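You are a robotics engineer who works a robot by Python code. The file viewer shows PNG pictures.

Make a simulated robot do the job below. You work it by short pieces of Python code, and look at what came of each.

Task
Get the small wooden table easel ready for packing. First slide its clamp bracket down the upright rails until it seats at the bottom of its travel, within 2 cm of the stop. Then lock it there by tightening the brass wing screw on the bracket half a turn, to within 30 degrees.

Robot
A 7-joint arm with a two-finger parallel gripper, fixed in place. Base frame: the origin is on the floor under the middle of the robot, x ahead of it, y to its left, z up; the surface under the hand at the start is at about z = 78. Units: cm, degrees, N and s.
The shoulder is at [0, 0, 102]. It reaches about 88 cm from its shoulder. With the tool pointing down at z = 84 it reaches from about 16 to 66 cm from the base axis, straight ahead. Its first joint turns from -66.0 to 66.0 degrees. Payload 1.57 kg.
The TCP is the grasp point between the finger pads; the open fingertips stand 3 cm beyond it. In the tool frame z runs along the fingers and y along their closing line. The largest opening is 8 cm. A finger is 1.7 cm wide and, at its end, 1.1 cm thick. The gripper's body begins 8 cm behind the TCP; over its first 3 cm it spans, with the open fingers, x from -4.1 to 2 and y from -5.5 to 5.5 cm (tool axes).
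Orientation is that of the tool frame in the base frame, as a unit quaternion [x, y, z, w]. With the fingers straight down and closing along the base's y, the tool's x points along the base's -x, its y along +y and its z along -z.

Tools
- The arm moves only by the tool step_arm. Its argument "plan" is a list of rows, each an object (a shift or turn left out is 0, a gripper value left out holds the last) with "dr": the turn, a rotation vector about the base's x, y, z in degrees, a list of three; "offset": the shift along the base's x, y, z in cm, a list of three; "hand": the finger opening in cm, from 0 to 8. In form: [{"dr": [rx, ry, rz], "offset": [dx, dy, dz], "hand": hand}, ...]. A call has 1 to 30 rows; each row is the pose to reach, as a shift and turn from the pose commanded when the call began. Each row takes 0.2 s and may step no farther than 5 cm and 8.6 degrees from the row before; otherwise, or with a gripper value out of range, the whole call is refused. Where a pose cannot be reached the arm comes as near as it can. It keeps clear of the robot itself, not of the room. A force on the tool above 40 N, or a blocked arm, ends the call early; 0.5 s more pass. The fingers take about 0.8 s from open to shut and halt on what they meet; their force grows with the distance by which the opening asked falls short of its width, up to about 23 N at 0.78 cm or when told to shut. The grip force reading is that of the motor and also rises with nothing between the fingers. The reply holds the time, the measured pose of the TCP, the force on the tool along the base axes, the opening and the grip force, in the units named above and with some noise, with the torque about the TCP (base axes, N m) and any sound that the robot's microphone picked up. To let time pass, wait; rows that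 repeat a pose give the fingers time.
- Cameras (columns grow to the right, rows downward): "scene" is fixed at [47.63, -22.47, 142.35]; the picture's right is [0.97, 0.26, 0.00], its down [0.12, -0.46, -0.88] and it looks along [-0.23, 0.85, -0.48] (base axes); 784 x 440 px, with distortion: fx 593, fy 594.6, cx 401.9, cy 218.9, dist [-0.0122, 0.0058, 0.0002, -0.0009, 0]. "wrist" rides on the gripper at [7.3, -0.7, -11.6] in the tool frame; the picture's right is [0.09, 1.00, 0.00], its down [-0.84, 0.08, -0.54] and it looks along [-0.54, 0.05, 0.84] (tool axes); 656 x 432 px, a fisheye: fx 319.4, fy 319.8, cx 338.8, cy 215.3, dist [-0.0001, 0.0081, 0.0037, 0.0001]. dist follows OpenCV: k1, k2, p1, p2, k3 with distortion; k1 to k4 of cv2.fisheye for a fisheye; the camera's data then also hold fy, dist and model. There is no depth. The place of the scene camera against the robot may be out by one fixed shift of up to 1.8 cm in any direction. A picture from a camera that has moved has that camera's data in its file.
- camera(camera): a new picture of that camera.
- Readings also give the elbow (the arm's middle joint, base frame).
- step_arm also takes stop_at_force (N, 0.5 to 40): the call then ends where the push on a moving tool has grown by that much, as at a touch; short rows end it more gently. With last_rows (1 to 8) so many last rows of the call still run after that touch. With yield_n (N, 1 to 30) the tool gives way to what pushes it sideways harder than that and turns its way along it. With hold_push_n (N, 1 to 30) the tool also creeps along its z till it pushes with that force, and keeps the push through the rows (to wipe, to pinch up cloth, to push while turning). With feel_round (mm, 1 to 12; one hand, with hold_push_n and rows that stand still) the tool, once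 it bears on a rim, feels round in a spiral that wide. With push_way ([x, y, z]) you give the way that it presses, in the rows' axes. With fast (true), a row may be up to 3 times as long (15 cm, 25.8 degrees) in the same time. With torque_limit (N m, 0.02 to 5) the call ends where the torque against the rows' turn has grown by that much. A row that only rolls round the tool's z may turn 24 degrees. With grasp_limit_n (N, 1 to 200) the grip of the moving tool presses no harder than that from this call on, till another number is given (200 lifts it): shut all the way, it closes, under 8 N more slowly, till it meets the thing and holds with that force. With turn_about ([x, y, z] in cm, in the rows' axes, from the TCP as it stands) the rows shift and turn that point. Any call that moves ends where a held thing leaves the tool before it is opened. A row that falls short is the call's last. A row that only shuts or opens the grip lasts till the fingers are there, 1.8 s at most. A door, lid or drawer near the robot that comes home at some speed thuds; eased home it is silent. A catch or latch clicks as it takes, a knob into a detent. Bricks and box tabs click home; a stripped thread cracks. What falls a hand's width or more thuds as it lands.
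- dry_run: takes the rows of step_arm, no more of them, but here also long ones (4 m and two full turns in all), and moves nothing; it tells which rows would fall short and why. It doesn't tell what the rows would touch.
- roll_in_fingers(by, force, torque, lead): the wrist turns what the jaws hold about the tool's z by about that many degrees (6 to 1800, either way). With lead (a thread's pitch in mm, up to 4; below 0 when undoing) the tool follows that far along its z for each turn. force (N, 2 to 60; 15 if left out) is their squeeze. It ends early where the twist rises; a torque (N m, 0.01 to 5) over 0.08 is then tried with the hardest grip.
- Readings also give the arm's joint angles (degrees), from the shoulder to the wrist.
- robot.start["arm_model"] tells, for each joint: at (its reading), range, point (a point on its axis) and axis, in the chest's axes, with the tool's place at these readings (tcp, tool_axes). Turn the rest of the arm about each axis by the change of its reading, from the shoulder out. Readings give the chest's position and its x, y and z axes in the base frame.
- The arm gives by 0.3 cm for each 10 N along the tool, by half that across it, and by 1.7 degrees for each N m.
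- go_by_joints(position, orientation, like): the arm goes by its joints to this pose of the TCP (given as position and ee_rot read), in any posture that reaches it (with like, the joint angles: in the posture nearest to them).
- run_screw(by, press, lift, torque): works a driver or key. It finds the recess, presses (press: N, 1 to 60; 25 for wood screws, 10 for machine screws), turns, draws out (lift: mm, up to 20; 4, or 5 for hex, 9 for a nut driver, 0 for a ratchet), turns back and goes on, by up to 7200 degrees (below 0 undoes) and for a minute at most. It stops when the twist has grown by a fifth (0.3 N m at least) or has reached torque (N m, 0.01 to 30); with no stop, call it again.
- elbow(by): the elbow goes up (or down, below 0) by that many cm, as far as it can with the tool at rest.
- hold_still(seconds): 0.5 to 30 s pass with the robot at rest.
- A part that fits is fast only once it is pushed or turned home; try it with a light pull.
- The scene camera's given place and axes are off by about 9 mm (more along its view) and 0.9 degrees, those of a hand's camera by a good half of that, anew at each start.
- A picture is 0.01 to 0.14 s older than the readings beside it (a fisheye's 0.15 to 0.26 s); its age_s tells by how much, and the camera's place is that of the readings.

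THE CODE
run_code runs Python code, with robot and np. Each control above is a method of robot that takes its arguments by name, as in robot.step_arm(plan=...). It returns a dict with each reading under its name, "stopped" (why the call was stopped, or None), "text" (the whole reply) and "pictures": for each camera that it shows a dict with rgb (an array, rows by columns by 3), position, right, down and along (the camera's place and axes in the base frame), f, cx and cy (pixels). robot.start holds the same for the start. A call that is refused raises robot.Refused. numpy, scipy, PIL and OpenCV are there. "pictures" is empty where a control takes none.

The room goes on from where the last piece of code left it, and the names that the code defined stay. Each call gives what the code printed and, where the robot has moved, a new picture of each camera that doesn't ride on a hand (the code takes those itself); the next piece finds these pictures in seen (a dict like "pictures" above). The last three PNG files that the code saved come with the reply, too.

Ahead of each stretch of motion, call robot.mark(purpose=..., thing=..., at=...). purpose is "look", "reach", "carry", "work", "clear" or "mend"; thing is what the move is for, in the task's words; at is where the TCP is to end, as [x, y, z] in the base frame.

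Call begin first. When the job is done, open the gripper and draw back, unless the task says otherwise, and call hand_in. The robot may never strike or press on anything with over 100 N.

Request:
begin()

```text
The code runs in /workdir/runs/start0.
t: 0.0
position: [25.18, 31.67, 120.58]
ee_rot: [0.0, 1.0, -0.001, -0.001]
force: [0.6, -0.1, 0.6]
moment: [0.01, 0.02, 0.01]
width: 8.03
gripper_force: 0.1
joint angles: [-51.6, 13.8, 0.6, 70.1, 0.0, 95.4, 51.6]
elbow: [7.17, 9.34, 136.91]
chest position: [-0.05, -0.09, 101.98]
chest axes: [[1.0, 0.0, 0.0], [0.0, 1.0, 0.0], [0.0, 0.0, 1.0]]
at 0 s; pictures: scene
```

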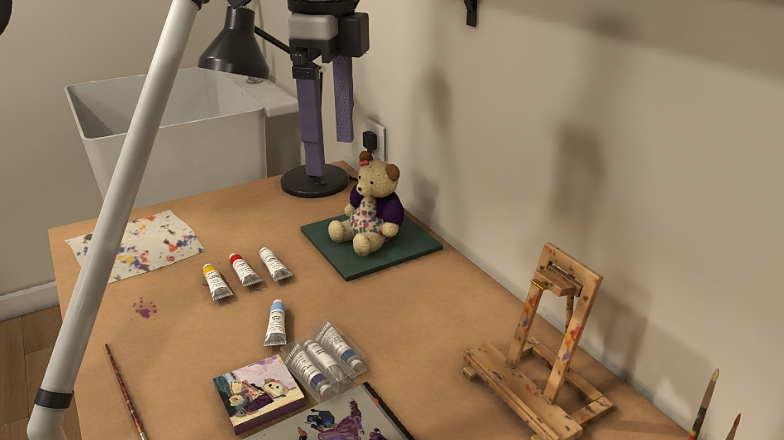

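```python
from PIL import Image
import cv2, json
print(robot.start.keys())
print(robot.start['arm_model'])
def show(pic, name, box=None, s=1):
    im = Image.fromarray(pic['rgb'] if isinstance(pic, dict) else pic)
    if box: im = im.crop(box)
    if s!=1: im = im.resize((int(im.width*s), int(im.height*s)), Image.LANCZOS)
    im.save(name)
r = robot.camera(camera='scene'); S0 = r['pictures']['scene']
print({k:v for k,v in S0.items() if k!='rgb'})
r = robot.camera(camera='wrist'); W0 = r['pictures']['wrist']
print({k:v for k,v in W0.items() if k!='rgb'})
show(S0,'s0.png',(440,220,660,440),4.5)
show(W0,'w0.png',None,2)
```

```text
dict_keys(['stopped', 'text', 't', 'position', 'ee_rot', 'force', 'moment', 'width', 'gripper_force', 'joint angles', 'elbow', 'chest position', 'chest axes', 'pictures', 'arm_model'])
{'at': [-51.57, 13.83, 0.65, 70.12, 0.0, 95.39, 51.56], 'range': [[-64.0, 64.0], [-84.0, 118.0], [-26.0, 95.0], [2.0, 147.0], [-164.0, 164.0], [-115.0, 115.0], [-172.0, 172.0]], 'point': [[0.0, 0.0, -11.8], [0.0, 0.0, 0.0], [2.75, 3.46, 17.94], [7.34, 9.25, 35.12], [12.93, 16.29, 38.85], [25.15, 31.69, 40.71], [25.15, 31.69, 34.11]], 'axis': [[0.0, 0.0, -1.0], [-0.7833, 0.6216, 0.0], [-0.7833, 0.6216, 0.0], [-0.7833, 0.6216, 0.0], [0.6189, 0.7798, 0.0941], [-0.7833, 0.6216, 0.0], [0.0001, 0.0001, -1.0]], 'slides': [False, False, False, False, False, False, False], 'tcp': [25.15, 31.69, 18.61], 'tool_axes': [[-1.0, 0.0, -0.0001], [0.0, 1.0, 0.0001], [0.0001, 0.0001, -1.0]]}
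{'position': array([ 47.63, -22.47, 142.35]), 'right': array([0.9655, 0.2604, 0.    ]), 'down': array([ 0.124 , -0.4598, -0.8793]), 'along': array([-0.229 ,  0.849 , -0.4762]), 'f': 593.0, 'cx': 401.9, 'cy': 218.9, 'fy': 594.6, 'dist': array([-0.0122,  0.0058,  0.0002, -0.0009,  0.    ]), 'model': 'radial', 'age_s': 0.03}
{'position': array([ 17.93,  30.99, 132.22]), 'right': array([-9.200e-02,  9.957e-01,  8.000e-04]), 'down': array([0.8369, 0.077 , 0.542 ]), 'along': array([ 0.5397,  0.0506, -0.8403]), 'f': 319.4, 'cx': 338.8, 'cy': 215.3, 'fy': 319.8, 'dist': array([-0.0001,  0.0081,  0.0037,  0.0001]), 'model': 'fisheye', 'age_s': 0.179}
at 0 s; pictures: s0.png, w0.png
```

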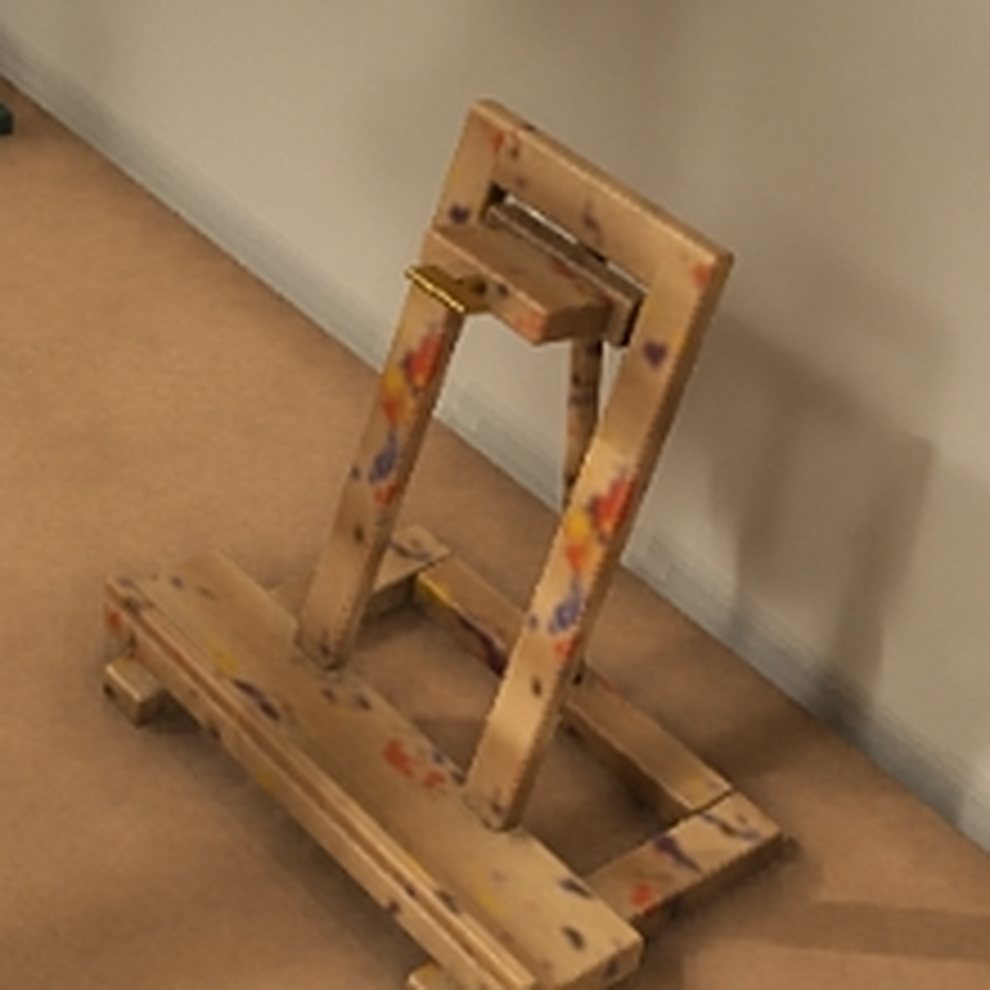

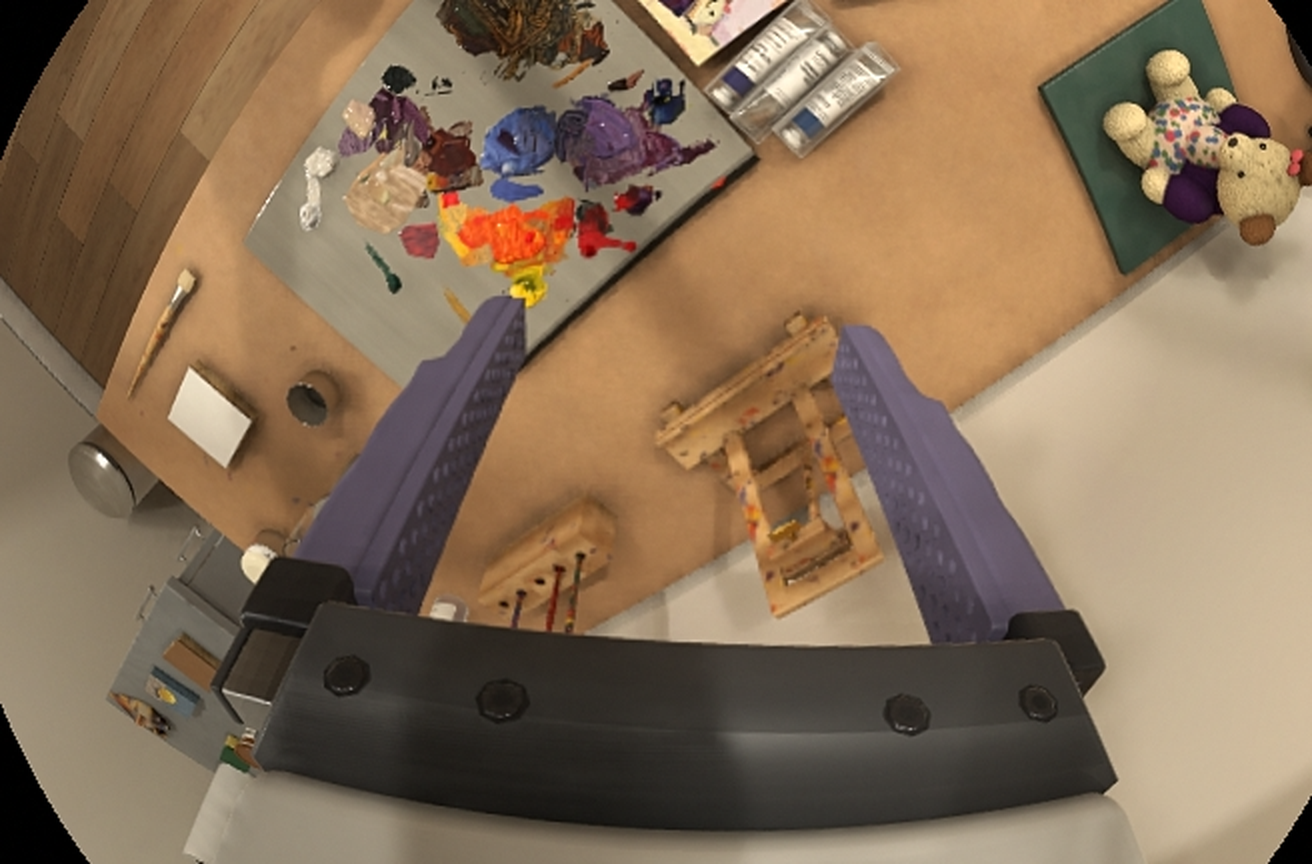

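```python
def avg(cam,n=8):
    ps=[robot.camera(camera=cam)['pictures'][cam] for _ in range(n)]
    p=dict(ps[-1]); p['rgb']=np.clip(np.mean([q['rgb'].astype(float) for q in ps],0),0,255).astype(np.uint8)
    for k in ['position','right','down','along']:
        p[k]=np.mean([q[k] for q in ps],0)
    return p
S0=avg('scene'); W0=avg('wrist')
from PIL import ImageDraw
def zoom(pic,name,box,s,grid=10,pts=None,lines=None,gamma=1):
    rgb=pic['rgb']
    if gamma!=1: rgb=(255*(rgb/255.)**gamma).astype(np.uint8)
    im=Image.fromarray(rgb).crop(box); im=im.resize((int(im.width*s),int(im.height*s)),Image.BICUBIC)
    d=ImageDraw.Draw(im)
    T=lambda u,v:((u-box[0]+.5)*s,(v-box[1]+.5)*s)
    if grid:
        for u in range((box[0]//grid+1)*grid,box[2],grid):
            x,_=T(u,0); d.line([(x,0),(x,8)],fill=(0,255,255)); d.text((x+2,8),str(u),fill=(0,255,255))
        for v in range((box[1]//grid+1)*grid,box[3],grid):
            _,y=T(0,v); d.line([(0,y),(8,y)],fill=(0,255,255)); d.text((10,y-4),str(v),fill=(0,255,255))
    for p in (pts if pts is not None else []):
        x,y=T(*p); d.ellipse([x-3,y-3,x+3,y+3],outline=(0,255,0))
    for l in (lines or []):
        d.line([T(*p) for p in l],fill=(0,255,0))
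    im.save(name)
zoom(S0,'a.png',(510,230,620,330),9)
zoom(W0,'b.png',(315,145,460,320),6)
zoom(S0,'c.png',(450,320,630,440),6)
```

```text
at 0 s; pictures: a.png, b.png, c.png
```

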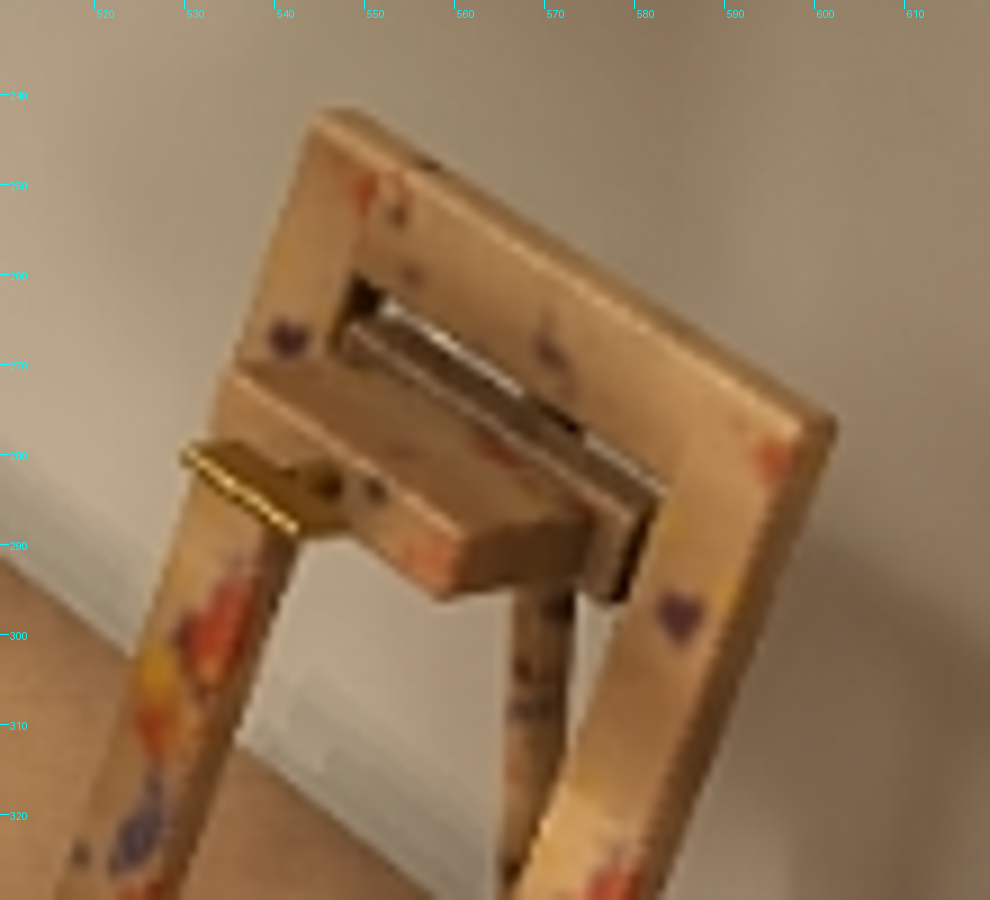

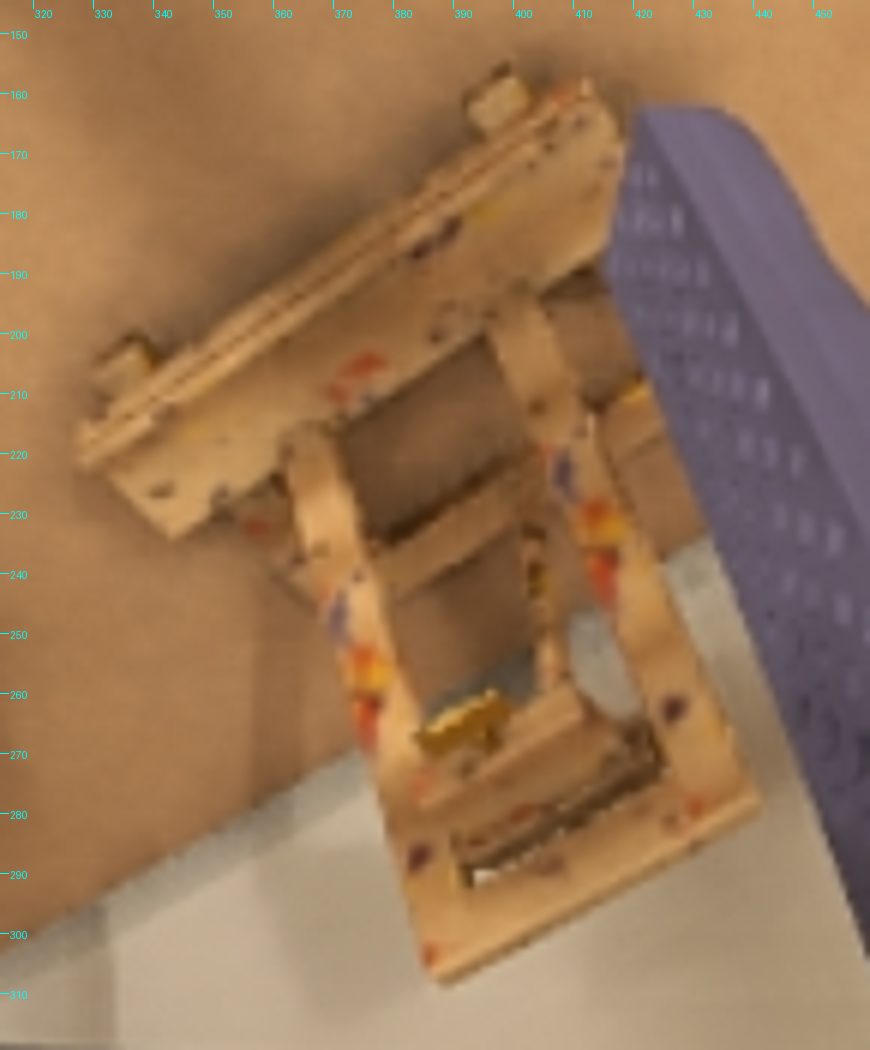

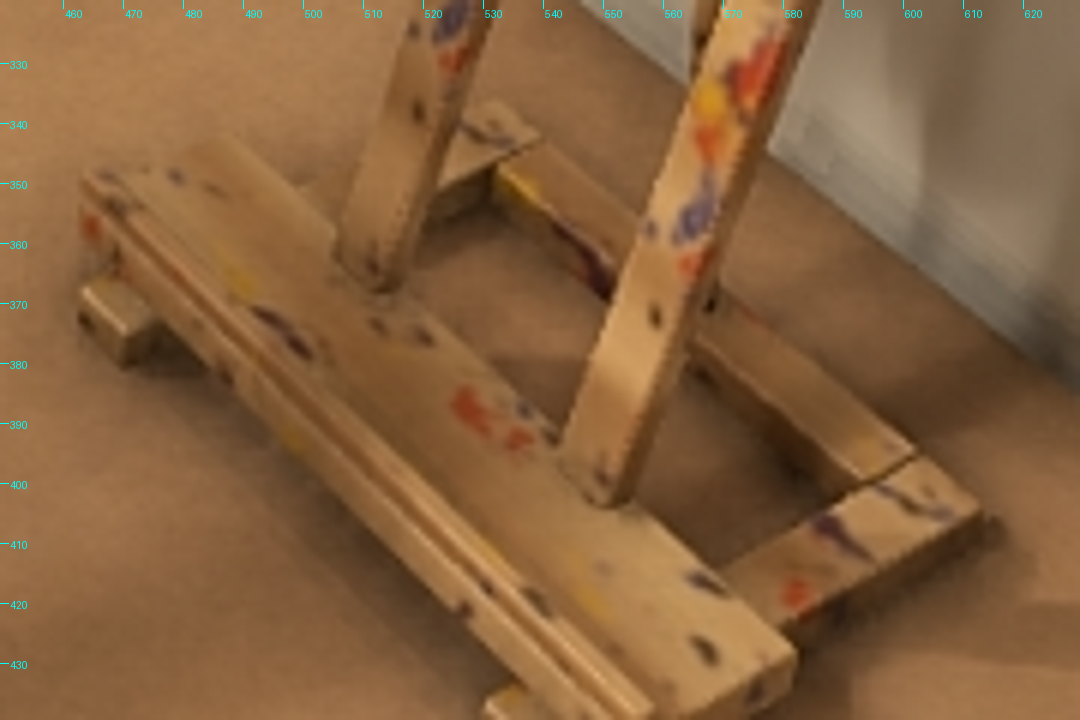

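```python
from scipy.spatial.transform import Rotation as Rot
from scipy.optimize import least_squares
np.set_printoptions(precision=2,suppress=True)
def Kof(p): return np.array([[p['f'],0,p['cx']],[0,p['fy'],p['cy']],[0,0,1.]])
def Rof(p): return np.array([p['right'],p['down'],p['along']]).T
def ray(p,uv):
    a=np.array([[uv]],float)
    if p['model']=='fisheye': n=cv2.fisheye.undistortPoints(a,Kof(p),np.array(p['dist']))[0,0]
    else: n=cv2.undistortPoints(a,Kof(p),np.array(p['dist']))[0,0]
    d=Rof(p)@np.array([n[0],n[1],1]); return np.array(p['position']),d/np.linalg.norm(d)
def proj(p,X):
    X=np.atleast_2d(X).astype(float); c=(X-p['position'])@Rof(p)
    if p['model']=='fisheye':
        r=np.hypot(c[:,0],c[:,1]); th=np.arctan2(r,c[:,2]); k=p['dist']
        td=th*(1+k[0]*th**2+k[1]*th**4+k[2]*th**6+k[3]*th**8)
        return np.c_[p['cx']+p['f']*td*c[:,0]/r,p['cy']+p['fy']*td*c[:,1]/r]
    return cv2.projectPoints(c,np.zeros(3),np.zeros(3),Kof(p),np.array(p['dist']))[0][:,0]
def tri(obs):
    A=np.zeros((3,3));b=np.zeros(3);rs=[ray(p,uv) for p,uv in obs]
    for o,d in rs:
        M=np.eye(3)-np.outer(d,d);A+=M;b+=M@o
    X=np.linalg.solve(A,b)
    return X,[round(np.linalg.norm(np.cross(X-o,d)),2) for o,d in rs]
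def onplane(p,uv,P0,n):
    o,d=ray(p,uv); return o+d*np.dot(np.array(P0)-o,n)/np.dot(d,n)
A=lambda x,y:(510+x/9-.5,230+y/9-.5)
B=lambda x,y:(315+x/6-.5,145+y/6-.5)
C=lambda x,y:(450+x/6-.5,320+y/6-.5)
M={'heartL':(A(288,340),B(674,709)),'heartR':(A(679,617),B(418,857)),'redTR':(A(771,460),B(430,956)),'redTL':(A(362,190),B(695,806)),
'brTL':(A(228,370),B(580,712)),'brTR':(A(462,532),B(424,808)),'wingL':(A(186,455),B(497,700)),'wingR':(A(297,530),B(420,738)),'brdot':(A(374,490),B(465,765)),
'ledgeDark':(C(705,650),B(162,491)),'ledgePur':(C(705,580),B(221,496)),'baseRed':(C(796,594),B(257,526)),'spotR':(C(655,315),B(321,550)),'spotL':(C(417,109),B(538,406)),
'ledgeRed':(C(470,405),B(368,363)),'ledgePur2':(C(285,332),B(432,241)),'blueR':(C(697,217),B(337,615)),'blueL':(C(452,15),B(565,470)),'yelR':(C(710,98),B(372,676))}
P={}
for k,(a,b) in M.items():
    P[k],e=tri([(S0,a),(W0,b)]); print(k,P[k],e)
F=np.array([P[k] for k in ['heartL','heartR','redTR','redTL','spotR','spotL','blueR','blueL','yelR']])
c=F.mean(0); U,s,Vt=np.linalg.svd(F-c); print(c,s,Vt)
```

```text
heartL [47.89 47.24 97.89] [np.float64(0.74), np.float64(0.74)]
heartR [53.61 41.75 97.71] [np.float64(0.75), np.float64(0.75)]
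redTR [ 54.49  41.94 100.37] [np.float64(0.72), np.float64(0.72)]
redTL [ 48.69  47.42 100.53] [np.float64(0.74), np.float64(0.74)]
brTL [47.09 44.35 99.09] [np.float64(0.72), np.float64(0.72)]
brTR [50.52 41.17 99.02] [np.float64(0.72), np.float64(0.72)]
wingL [46.72 42.18 99.08] [np.float64(0.61), np.float64(0.61)]
wingR [48.27 40.67 98.99] [np.float64(0.74), np.float64(0.74)]
brdot [49.24 42.   98.88] [np.float64(0.79), np.float64(0.79)]
ledgeDark [53.51 35.16 81.95] [np.float64(0.78), np.float64(0.78)]
ledgePur [53.46 37.06 82.05] [np.float64(0.78), np.float64(0.78)]
baseRed [55.59 38.58 80.61] [np.float64(0.8), np.float64(0.8)]
spotR [51.72 39.68 86.95] [np.float64(0.75), np.float64(0.75)]
spotL [46.   45.13 87.14] [np.float64(0.74), np.float64(0.74)]
ledgeRed [48.03 41.01 82.15] [np.float64(0.78), np.float64(0.78)]
ledgePur2 [43.58 42.26 82.23] [np.float64(0.76), np.float64(0.76)]
blueR [52.25 40.07 89.47] [np.float64(0.82), np.float64(0.82)]
blueL [46.52 45.6  89.63] [np.float64(0.78), np.float64(0.78)]
yelR [52.19 40.82 92.14] [np.float64(0.79), np.float64(0.79)]
[50.37 43.29 93.54] [16.35 11.68  0.19] [[ 0.16  0.2   0.97]
 [-0.73  0.69 -0.03]
 [-0.67 -0.7   0.25]]
at 0 s; pictures: none, as the robot has not moved
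```

```python
zoom(S0,'a.png',(190,0,400,190),5,grid=20,pts=proj(S0,[W0['position'],robot.start['position']]),gamma=0.7)
am=robot.start['arm_model']
def fk(q):
    R=np.eye(3);t=np.zeros(3);pts=[]
    for i in range(7):
        a=np.array(am['axis'][i]);a=a/np.linalg.norm(a);p=np.array(am['point'][i])
        pts.append(R@p+t)
        Ri=Rot.from_rotvec(a*np.radians(q[i]-am['at'][i])).as_matrix()
        t=t+R@(p-Ri@p);R=R@Ri
    o=np.array([0,0,102.])
    return R@np.array(am['tcp'])+t+o, R@np.array(am['tool_axes']).T, np.array(pts)+o
lo=np.array(am['range'])[:,0];hi=np.array(am['range'])[:,1]
def ik(p,R,q0,w=0.002):
    q0=np.clip(q0,lo+.1,hi-.1)
    def f(q):
        a,b,_=fk(q); return np.r_[a-p,Rot.from_matrix(b@R.T).as_rotvec()*30,w*(q-q0)]
    s=least_squares(f,q0,bounds=(lo,hi)); return s.x,np.linalg.norm(s.fun[:3]),np.degrees(np.linalg.norm(s.fun[3:6])/30)
def frame(az,tilt):
    a,t=np.radians([az,tilt]); zt=np.array([np.cos(a)*np.cos(t),np.sin(a)*np.cos(t),-np.sin(t)])
    rt=np.array([np.sin(a),-np.cos(a),0]); up=np.cross(rt,zt); return zt,rt,up
zt,rt,up=frame(46.3,15); print(zt,rt,up)
def toolR(phi,zt,up):
    x=Rot.from_rotvec(zt*np.radians(phi)).apply(-up); return np.array([x,np.cross(zt,x),zt]).T
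wing=np.array([47.5,41.4,99.0])
for d in [0,10,14]:
    for phi in [-90,0,90]:
        q,e1,e2=ik(wing-up*d,toolR(phi,zt,up),np.array([-40,20,30,80,0,-40,phi])); print(d,phi,q,round(e1,2),round(e2,2))
    for phi in [90,180,270]:
        q,e1,e2=ik(wing-up*d,toolR(phi,zt,up),np.array([-40,20,80,80,160,40,phi-180])); print(' flip',d,phi,q,round(e1,2),round(e2,2))
        q,e1,e2=ik(wing-up*d,toolR(phi,zt,up),np.array([-40,20,80,80,-160,40,phi-180])); print(' flip',d,phi,q,round(e1,2),round(e2,2))
for k in P: print(k, np.array([rt,up,-zt])@(P[k]-wing))
```

```text
[ 0.67  0.7  -0.26] [ 0.72 -0.69  0.  ] [0.18 0.19 0.97]
0 -90 [-38.42  19.92  36.33  89.95 -11.51 -41.64 -83.41] 0.0 0.0
0 0 [-38.42  19.92  36.33  89.95 -11.51 -41.64   6.59] 0.0 0.0
0 90 [-38.41  19.92  36.33  89.95 -11.51 -41.64  96.6 ] 0.0 0.0
 flip 0 90 [-38.41  -0.01  75.21  57.8  164.    28.8  -77.95] 0.0 0.01
 flip 0 90 [ -43.86   -8.26   95.     34.36 -164.     14.64 -106.12] 1.65 6.67
 flip 0 180 [-38.41  -0.01  75.22  57.79 164.    28.81  12.05] 0.0 0.01
 flip 0 180 [ -43.86   -8.25   95.     34.37 -164.     14.65  -16.11] 1.65 6.67
 flip 0 270 [-38.42  -0.03  75.26  57.76 164.    28.79 102.05] 0.0 0.01
 flip 0 270 [ -43.86   -8.25   95.     34.37 -164.     14.65   73.89] 1.65 6.67
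10 -90 [-37.9   27.19  44.55  88.89  -9.82 -55.86 -86.65] 0.0 0.0
10 0 [-37.9   27.18  44.55  88.89  -9.82 -55.86   3.35] 0.0 0.0
10 90 [-37.89  27.18  44.55  88.89  -9.83 -55.86  93.36] 0.0 0.0
 flip 10 90 [-37.33   1.36  95.    43.74 164.    35.84 -79.28] 0.16 0.64
 flip 10 90 [ -45.92    0.47   95.     42.37 -164.     31.63 -103.67] 2.26 8.96
 flip 10 180 [-37.33   1.37  95.    43.74 164.    35.85  10.72] 0.16 0.64
 flip 10 180 [ -45.92    0.47   95.     42.37 -164.     31.63  -13.67] 2.26 8.96
 flip 10 270 [-37.33   1.36  95.    43.74 164.    35.85 100.72] 0.16 0.64
 flip 10 270 [ -45.92    0.47   95.     42.37 -164.     31.63   76.33] 2.26 8.96
14 -90 [-37.67  31.22  47.41  87.08  -9.55 -60.89 -87.58] 0.0 0.0
14 0 [-37.67  31.22  47.41  87.08  -9.55 -60.89   2.42] 0.0 0.0
14 90 [-37.67  31.22  47.41  87.08  -9.56 -60.89  92.43] 0.0 0.0
 flip 14 90 [-36.59   6.85  95.    44.03 164.    41.55 -80.47] 0.3 1.17
 flip 14 90 [ -46.66    5.85   95.     43.13 -164.     37.95 -102.46] 2.47 9.65
 flip 14 180 [-36.58   6.86  95.    44.03 164.    41.55   9.53] 0.3 1.17
 flip 14 180 [ -46.66    5.86   95.     43.13 -164.     37.95  -12.46] 2.47 9.65
 flip 14 270 [-36.59   6.86  95.    44.03 164.    41.55  99.53] 0.3 1.17
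 flip 14 270 [ -46.66    5.86   95.     43.13 -164.     37.95   77.54] 2.47 9.65
heartL [-3.75  0.09 -4.63]
heartR [ 4.17 -0.09 -4.66]
redTR [ 4.68  2.68 -4.68]
redTL [-3.29  2.82 -4.6 ]
brTL [-2.34  0.56 -1.76]
brTR [ 2.34  0.51 -1.85]
wingL [-1.1   0.08 -0.  ]
wingR [ 1.07 -0.01 -0.01]
brdot [ 0.84  0.3  -1.62]
ledgeDark [  8.66 -16.56  -4.07]
ledgePur [  7.31 -16.11  -5.33]
baseRed [  7.8  -16.84  -8.18]
spotR [  4.24 -11.2   -4.74]
spotL [ -3.66 -11.02  -4.68]
ledgeRed [  0.65 -16.26  -4.44]
ledgePur2 [ -3.43 -16.74  -2.32]
blueR [ 4.35 -8.61 -4.7 ]
blueL [-3.61 -8.44 -4.7 ]
yelR [ 3.79 -5.89 -4.5 ]
at 0 s; pictures: a.png
```

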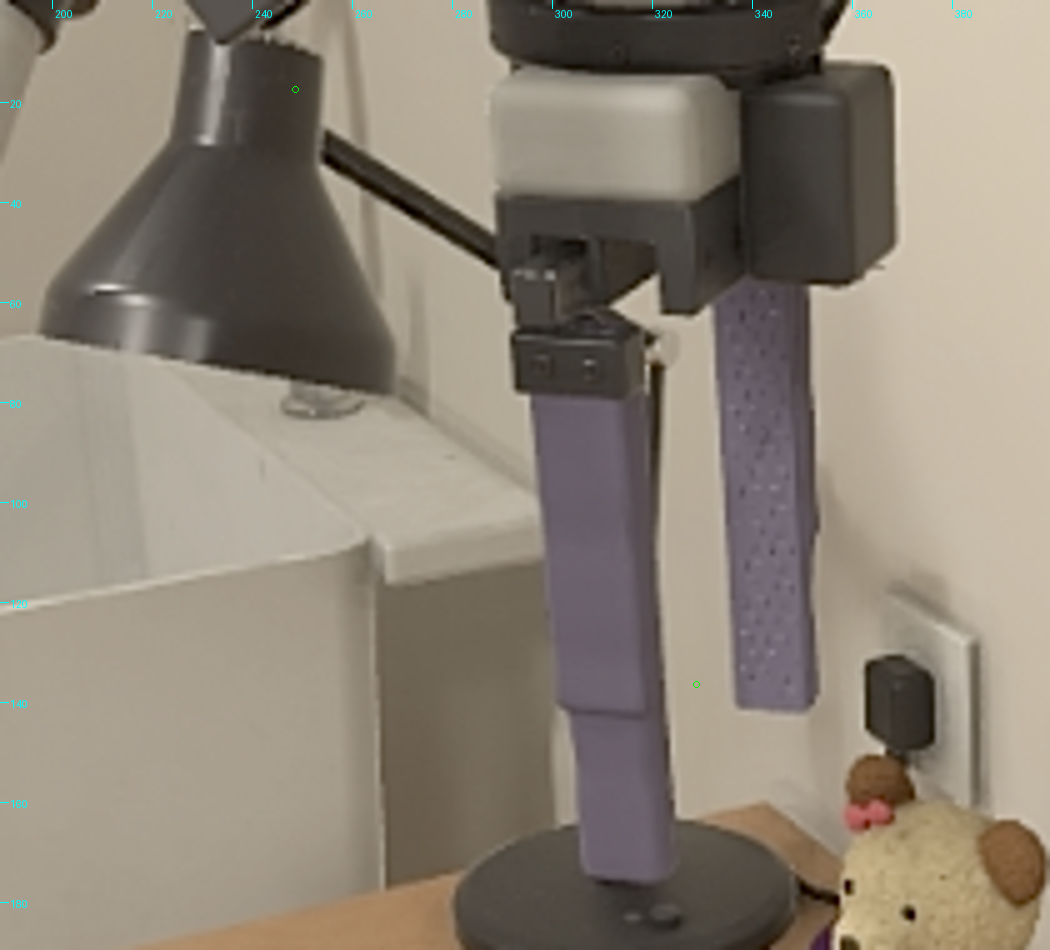

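```python
from scipy.spatial.transform import Slerp
cmdP=np.array([25.15,31.69,120.61]); cmdR=np.array(am['tool_axes']).T
cmdP=np.array(robot.start['position']); cmdR=Rot.from_quat(robot.start['ee_rot']).as_matrix()
def rows_from(poses,hands=None):
    rows=[]
    for i,(p,R) in enumerate(poses):
        r={'offset':[float(v) for v in p-cmdP],'dr':[float(v) for v in np.degrees(Rot.from_matrix(R@cmdR.T).as_rotvec())]}
        if hands is not None: r['hand']=float(hands[i])
        rows.append(r)
    return rows
def ease(n,a=0.2):
    t=np.linspace(0,1,n*50+1); v=np.minimum(1,np.minimum(t/a,(1-t)/a)); s=np.cumsum(v); s/=s[-1]; return s[50::50]
wing0=wing+np.array([0,0,-0.5])
pT=wing0-9*zt; RT=toolR(-90,zt,up)
ang=np.degrees(Rot.from_matrix(RT@cmdR.T).magnitude()); print(ang,pT)
sl=Slerp([0,1],Rot.from_matrix([cmdR,RT]))
ss=ease(24,0.18)
ctrl=pT-5*zt+np.array([0,0,3])
poses=[((1-s)**2*cmdP+2*s*(1-s)*ctrl+s*s*pT,sl(s).as_matrix()) for s in ss]
q=np.array(robot.start['joint angles'])
for p,R in poses:
    q,e1,e2=ik(p,R,q); print(p,R[:,2],q,round(e1,2),round(e2,2))
plan=rows_from(poses,8-5.5*ss)
print(robot.dry_run(plan=plan)['text'])
for uv in [(378,80),(262,184),(123,120),(400,77),(448,35)]: print(uv,onplane(W0,uv,[0,0,79],[0,0,1]))
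```

```text
145.6933364544877 [ 41.49  35.12 100.83]
[ 25.34  31.67 120.39] [ 0.01 -0.01 -1.  ] [-51.63  13.87   0.79  70.32  -0.52  95.02  50.9 ] 0.0 0.0
[ 25.79  31.67 119.85] [ 0.03 -0.02 -1.  ] [-51.98  13.61   1.27  71.19  -2.09  93.42  49.16] 0.0 0.0
[ 26.54  31.68 118.96] [ 0.08 -0.03 -1.  ] [-52.55  13.13   2.1   72.71  -4.67  90.63  46.44] 0.0 0.0
[ 27.55  31.69 117.76] [ 0.14 -0.05 -0.99] [-53.32  12.34   3.34  74.99  -8.23  86.48  42.97] 0.0 0.0
[ 28.74  31.73 116.34] [ 0.22 -0.06 -0.97] [-54.2   11.23   4.95  77.95 -12.54  81.11  39.29] 0.0 0.0
[ 29.89  31.79 114.96] [ 0.3  -0.06 -0.95] [-55.    10.01   6.69  81.09 -16.98  75.38  36.17] 0.0 0.0
[ 30.99  31.86 113.64] [ 0.38 -0.05 -0.92] [-55.67   8.71   8.54  84.32 -21.61  69.43  33.69] 0.0 0.0
[ 32.04  31.95 112.38] [ 0.45 -0.04 -0.89] [-56.2    7.39  10.51  87.58 -26.59  63.34  31.92] 0.0 0.0
[ 33.05  32.07 111.17] [ 0.52 -0.02 -0.85] [-56.54   6.08  12.6   90.78 -32.13  57.2   30.96] 0.0 0.0
[ 34.    32.2  110.03] [ 0.59  0.01 -0.81] [-56.67   4.76  14.89  93.84 -38.49  51.11  30.99] 0.0 0.0
[ 34.9   32.34 108.94] [ 0.64  0.05 -0.76] [-56.55   3.43  17.51  96.6  -46.01  45.22  32.24] 0.0 0.0
[ 35.76  32.51 107.9 ] [ 0.69  0.09 -0.71] [-56.16   1.95  20.73  98.83 -55.09  39.74  35.01] 0.0 0.0
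[ 36.56  32.69 106.93] [ 0.73  0.14 -0.66] [-55.46   0.07  25.03 100.13 -66.06  34.96  39.53] 0.0 0.0
[ 37.31  32.9  106.01] [ 0.77  0.2  -0.61] [-54.44  -2.52  30.98 100.03 -78.89  31.14  45.63] 0.0 0.0
[ 38.02  33.12 105.15] [ 0.79  0.26 -0.56] [-53.07  -6.    38.71  98.27 -93.02  28.35  52.65] 0.0 0.0
[ 38.67  33.36 104.35] [ 0.8   0.32 -0.51] [ -51.35  -10.12   47.67   95.06 -107.78   26.4    59.88] 0.0 0.0
[ 39.28  33.61 103.61] [ 0.8   0.39 -0.46] [ -49.29  -14.43   56.96   90.91 -122.98   25.01   67.22] 0.0 0.0
[ 39.83  33.89 102.92] [ 0.79  0.45 -0.41] [ -46.93  -18.28   65.58   86.5  -139.01   24.2    75.2 ] 0.0 0.0
[ 40.33  34.18 102.3 ] [ 0.77  0.52 -0.36] [ -44.33  -20.58   71.97   83.03 -156.25   24.67   84.34] 0.0 0.0
[ 40.78  34.49 101.73] [ 0.74  0.58 -0.32] [ -42.42  -33.56   95.     64.53 -164.     17.54   84.24] 0.21 0.74
[ 41.12  34.76 101.31] [ 0.71  0.64 -0.29] [ -43.44  -32.05   95.     63.82 -164.     19.42   80.07] 1.04 3.72
[ 41.33  34.95 101.04] [ 0.69  0.67 -0.27] [ -44.14  -31.05   95.     63.24 -164.     20.46   77.07] 1.64 5.85
[ 41.46  35.07 100.88] [ 0.67  0.69 -0.26] [ -44.55  -30.48   95.     62.87 -164.     20.95   75.27] 1.99 7.13
[ 41.49  35.12 100.83] [ 0.67  0.7  -0.26] [ -44.69  -30.31   95.     62.74 -164.     21.09   74.68] 2.11 7.55
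would fall short: row 21, 22, 23, 24 (row 21: joint 3, 5 at its end (1 is at the shoulder); short by 0.7 cm and 7.0 degrees; another posture of the arm reaches the last pose)
(378, 80) [25.23 38.17 79.  ]
(262, 184) [46.39 18.97 79.  ]
(123, 120) [ 33.8  -10.15  79.  ]
(400, 77) [24.22 41.74 79.  ]
(448, 35) [15.69 48.71 79.  ]
at 0 s; pictures: scene
```

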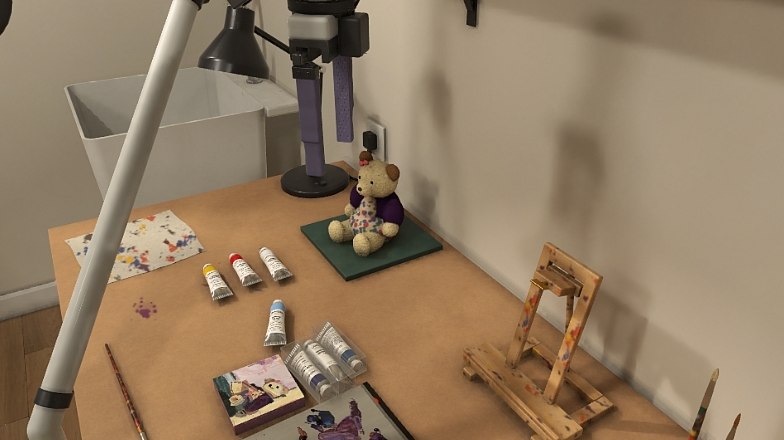

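```python
q0=np.array(robot.start['joint angles'])
qT,e1,e2=ik(pT,RT,np.array([-38,10,25,100,-11,-40,-84.])); print(qT,e1,e2)
ss=ease(27,0.18)
poses=[fk(q0+(qT-q0)*s)[:2] for s in ss]
prev=cmdR
for p,R in poses:
    print(p,R[:,2],p+3*R[:,2],round(np.degrees(Rot.from_matrix(R@prev.T).magnitude()),1)); prev=R
plan=rows_from(poses,8-5.0*ss)
print(robot.dry_run(plan=plan)['text'])
```

```text
[-36.36   9.85  34.19 110.35 -12.61 -49.86 -84.4 ] 0.00015836283309427323 0.00030574231632163687
[ 25.31  31.81 120.49] [ 0.01  0.01 -1.  ] [ 25.33  31.83 117.49] 0.8
[ 25.86  32.15 119.96] [ 0.02  0.02 -1.  ] [ 25.92  32.2  116.96] 2.0
[ 26.77  32.68 119.08] [ 0.04  0.04 -1.  ] [ 26.9   32.79 116.09] 3.3
[ 28.02  33.37 117.88] [ 0.08  0.07 -0.99] [ 28.25  33.57 114.9 ] 4.7
[ 29.6   34.18 116.39] [ 0.12  0.1  -0.99] [ 29.95  34.49 113.43] 6.1
[ 31.24  34.96 114.84] [ 0.16  0.14 -0.98] [ 31.73  35.37 111.91] 6.7
[ 32.81  35.63 113.36] [ 0.21  0.18 -0.96] [ 33.44  36.16 110.48] 6.7
[ 34.31  36.21 111.96] [ 0.26  0.21 -0.94] [ 35.07  36.84 109.12] 6.8
[ 35.71  36.7  110.62] [ 0.3   0.25 -0.92] [ 36.61  37.44 107.86] 6.9
[ 37.01  37.11 109.37] [ 0.34  0.28 -0.9 ] [ 38.03  37.94 106.67] 7.0
[ 38.2   37.43 108.19] [ 0.38  0.31 -0.87] [ 39.35  38.37 105.58] 7.0
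[ 39.28  37.68 107.09] [ 0.42  0.35 -0.84] [ 40.54  38.72 104.58] 7.1
[ 40.23  37.85 106.08] [ 0.45  0.38 -0.81] [ 41.59  38.99 103.66] 7.1
[ 41.05  37.95 105.15] [ 0.49  0.41 -0.77] [ 42.52  39.19 102.84] 7.1
[ 41.74  37.99 104.31] [ 0.52  0.44 -0.73] [ 43.3   39.33 102.12] 7.1
[ 42.29  37.97 103.55] [ 0.55  0.48 -0.69] [ 43.93  39.39 101.48] 7.1
[ 42.71  37.87 102.89] [ 0.57  0.51 -0.65] [ 44.42  39.39 100.95] 7.1
[ 42.98  37.72 102.31] [ 0.59  0.54 -0.6 ] [ 44.76  39.33 100.51] 7.1
[ 43.12  37.51 101.82] [ 0.61  0.57 -0.55] [ 44.95  39.2  100.16] 7.1
[ 43.12  37.23 101.43] [ 0.63  0.59 -0.5 ] [45.   39.01 99.92] 7.0
[ 42.98  36.88 101.13] [ 0.64  0.62 -0.45] [44.9  38.74 99.77] 7.0
[ 42.72  36.48 100.92] [ 0.65  0.64 -0.4 ] [44.67 38.41 99.72] 6.9
[ 42.37  36.04 100.82] [ 0.66  0.67 -0.35] [44.34 38.04 99.77] 6.3
[ 42.02  35.66 100.79] [ 0.66  0.68 -0.31] [44.01 37.7  99.86] 4.9
[ 41.74  35.36 100.8 ] [ 0.67  0.69 -0.28] [43.74 37.44 99.96] 3.5
[ 41.56  35.18 100.82] [ 0.67  0.7  -0.26] [ 43.56  37.27 100.03] 2.1
[ 41.49  35.12 100.83] [ 0.67  0.7  -0.26] [ 43.5   37.21 100.05] 0.7
every row is in reach
at 0 s; pictures: scene
```

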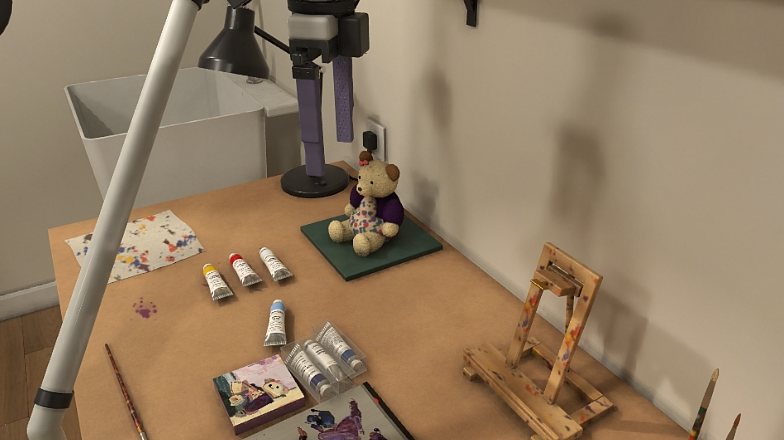

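```python
poses2=[]
for (p,R),s in zip(poses,ss):
    # same azimuth as the joint path, radius eased without overshoot
    r0=np.hypot(*cmdP[:2]); r1=np.hypot(*pT[:2]); a=np.arctan2(p[1],p[0])
    r=r0+(r1-r0)*(1-(1-s)**1.5)
    poses2.append((np.array([r*np.cos(a),r*np.sin(a),p[2]]),R))
q=q0
for p,R in poses2[::2]:
    q,e1,e2=ik(p,R,q); print(p,p+3*R[:,2],q)
plan=rows_from(poses2,8-5.0*ss)
print(robot.dry_run(plan=plan)['text'])
```

```text
[ 25.25  31.74 120.49] [ 25.27  31.75 117.49] [-51.53  13.6    0.79  70.51  -0.06  94.64  50.96]
[ 26.19  31.97 119.08] [ 26.32  32.09 116.09] [-50.96  11.92   2.32  73.81  -0.53  88.68  45.89]
[ 28.03  32.37 116.39] [ 28.38  32.68 113.43] [-49.87   8.95   5.4   79.78  -1.48  76.99  35.83]
[ 30.17  32.76 113.36] [ 30.8   33.29 110.48] [-48.56   5.97   9.16  86.12  -2.69  63.07  23.7 ]
[ 32.2   33.09 110.62] [ 33.09  33.83 107.86] [-47.24   3.67  12.91  91.58  -3.99  49.35  11.64]
[ 34.07  33.38 108.19] [ 35.21  34.32 105.58] [-45.89   2.05  16.65  96.22  -5.44  35.8   -0.31]
[ 35.77  33.66 106.08] [ 37.14  34.79 103.66] [-44.5    1.17  20.27 100.09  -7.21  22.4  -11.99]
[ 37.28  33.94 104.31] [ 38.84  35.27 102.12] [-43.05   1.22  23.37 103.42 -10.56   9.12 -22.15]
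[ 38.59  34.23 102.89] [ 40.31  35.75 100.95] [-41.55   0.76  28.48 104.56  -0.96  -3.53 -45.32]
[ 39.69  34.53 101.82] [ 41.53  36.23 100.16] [-40.07   1.44  32.38 105.56  -8.3  -15.91 -51.51]
[ 40.57  34.82 101.13] [42.49 36.68 99.77] [-38.64   2.15  36.75 105.37 -10.51 -27.63 -62.77]
[ 41.19  35.04 100.82] [43.17 37.04 99.77] [-37.35   3.03  40.81 104.57 -12.08 -38.34 -73.96]
[ 41.45  35.12 100.8 ] [43.44 37.19 99.96] [-36.6    3.59  43.31 103.87 -12.92 -44.92 -81.16]
[ 41.49  35.12 100.83] [ 43.5   37.21 100.05] [-36.36   3.75  44.12 103.65 -13.17 -47.07 -83.55]
every row is in reach
at 0 s; pictures: scene
```

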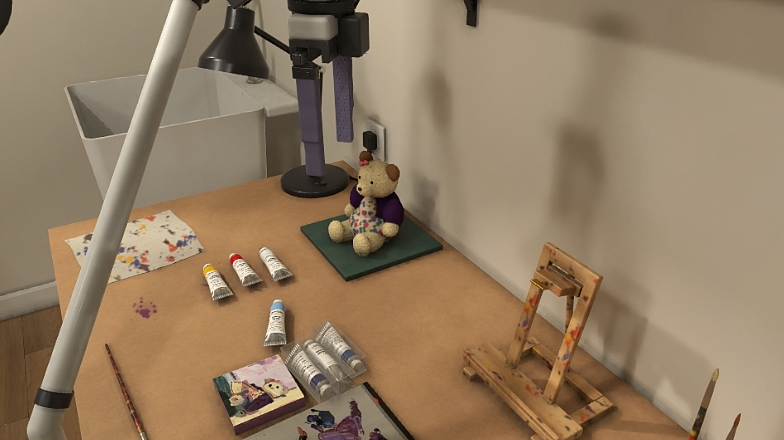

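```python
def avg(cam,n=10):
    rs=[robot.camera(camera=cam) for _ in range(n)]
    ps=[r['pictures'][cam] for r in rs]
    p=dict(ps[-1]); p['rgb']=np.clip(np.mean([q['rgb'].astype(float) for q in ps],0),0,255).astype(np.uint8)
    for k in ['position','right','down','along']:
        p[k]=np.mean([q[k] for q in ps],0)
    if 'position' in rs[0]:
        p['tcp']=np.mean([r['position'] for r in rs],0); p['R']=Rot.from_quat([r['ee_rot'] for r in rs]).mean().as_matrix(); p['w']=np.mean([r['width'] for r in rs])
    return p
S0=avg('scene'); W0=avg('wrist'); print(W0.get('tcp'),W0.get('R'))
robot.mark(purpose='reach',thing='brass wing screw on the clamp bracket',at=[float(v) for v in pT])
r=robot.step_arm(plan=plan); print(r['text'])
cmdP,cmdR=poses2[-1]
S1=avg('scene'); W1=avg('wrist'); print(W1.get('tcp'),cmdP)
show(W1,'w.png',None,2)
zoom(S1,'a.png',(400,200,640,440),4,grid=20)
```

```text
None None
t: 6.0
position: [41.5, 35.11, 100.97]
ee_rot: [0.738, -0.296, 0.226, -0.562]
force: [0.2, -0.1, -0.4]
moment: [-0.01, -0.01, 0.04]
width: 2.99
gripper_force: 0.1
joint angles: [-36.4, -21.3, 82.7, 74.4, -18.4, -31.4, -76.9]
elbow: [8.67, 6.22, 125.95]
joints allow a turn about the tool's z of: [250.0, -100.0]
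chest position: [-0.05, -0.09, 101.98]
chest axes: [[1.0, 0.0, 0.0], [0.0, 1.0, 0.0], [0.0, 0.0, 1.0]]
None [ 41.49  35.12 100.83]
at 6 s; pictures: scene, w.png, a.png
```

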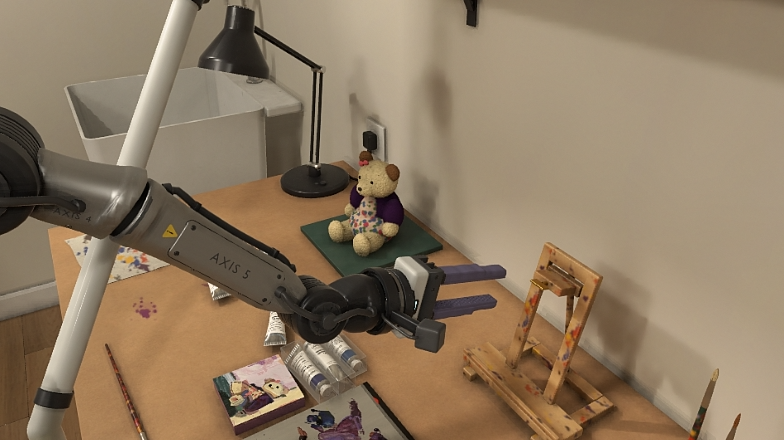

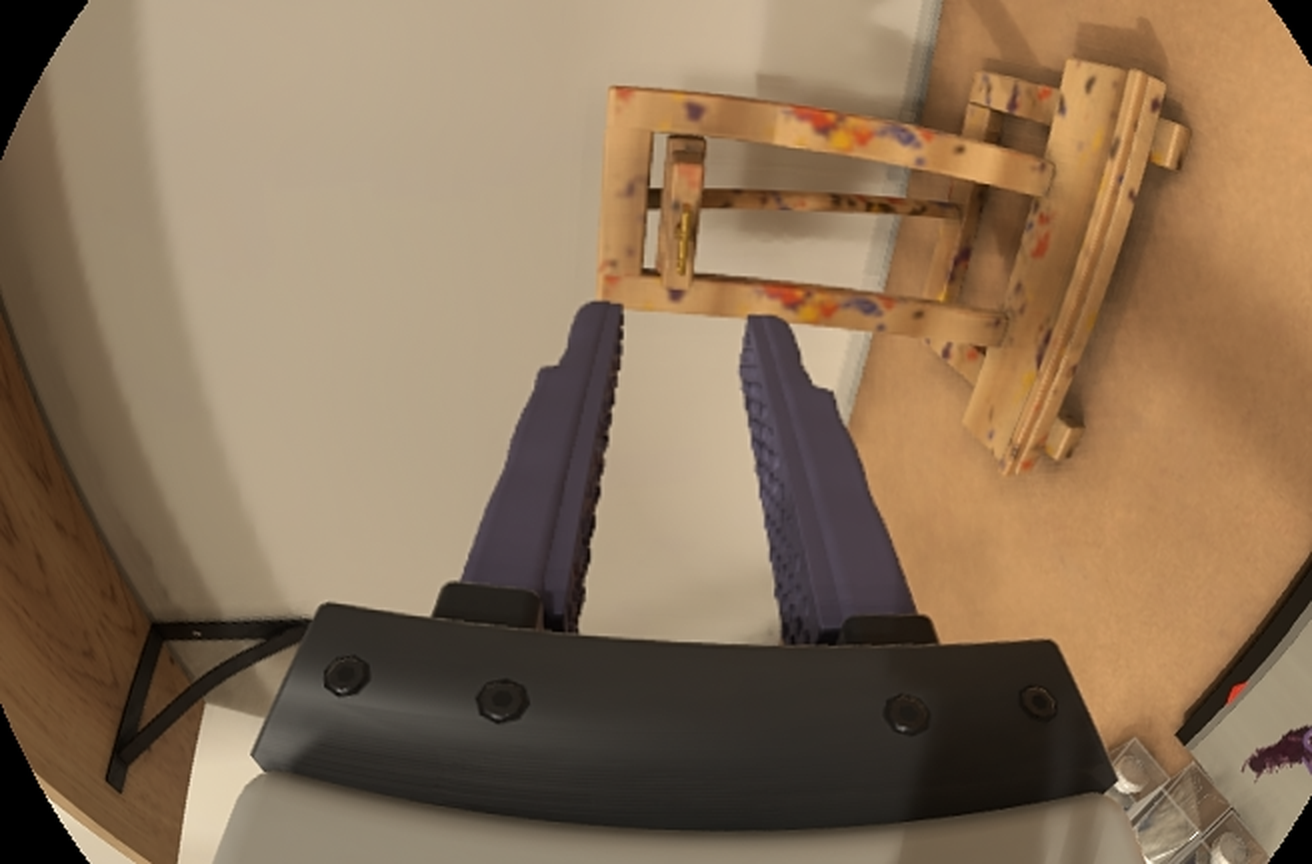

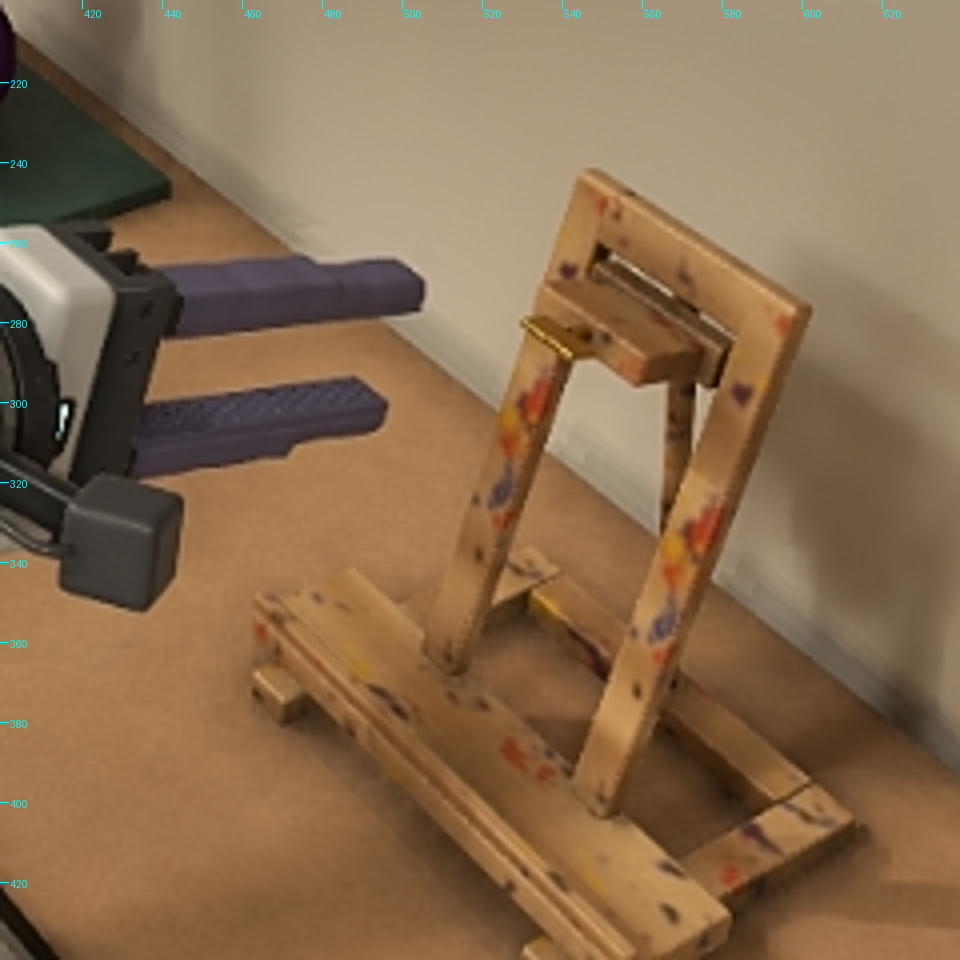

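```python
zoom(W1,'a.png',(285,30,405,175),7,gamma=0.85)
zoom(W1,'b.png',(400,20,605,245),4.5,gamma=0.85)
zoom(S1,'c.png',(460,250,520,320),14,gamma=0.7)
print(robot.camera(camera='wrist').keys(), robot.camera(camera='wrist')['text'])
for W in (W0,W1): print({k:v for k,v in W.items() if k in('position','right','down','along')})
```

```text
dict_keys(['stopped', 'text', 'taken', 'pictures']) taken
{'position': array([ 17.93,  30.99, 132.22]), 'right': array([-0.09,  1.  ,  0.  ]), 'down': array([0.84, 0.08, 0.54]), 'along': array([ 0.54,  0.05, -0.84])}
{'position': array([ 39.06,  22.18, 104.64]), 'right': array([-0.12, -0.26, -0.96]), 'down': array([-0.98,  0.19,  0.07]), 'along': array([ 0.16,  0.95, -0.27])}
at 6 s; pictures: a.png, b.png, c.png
```

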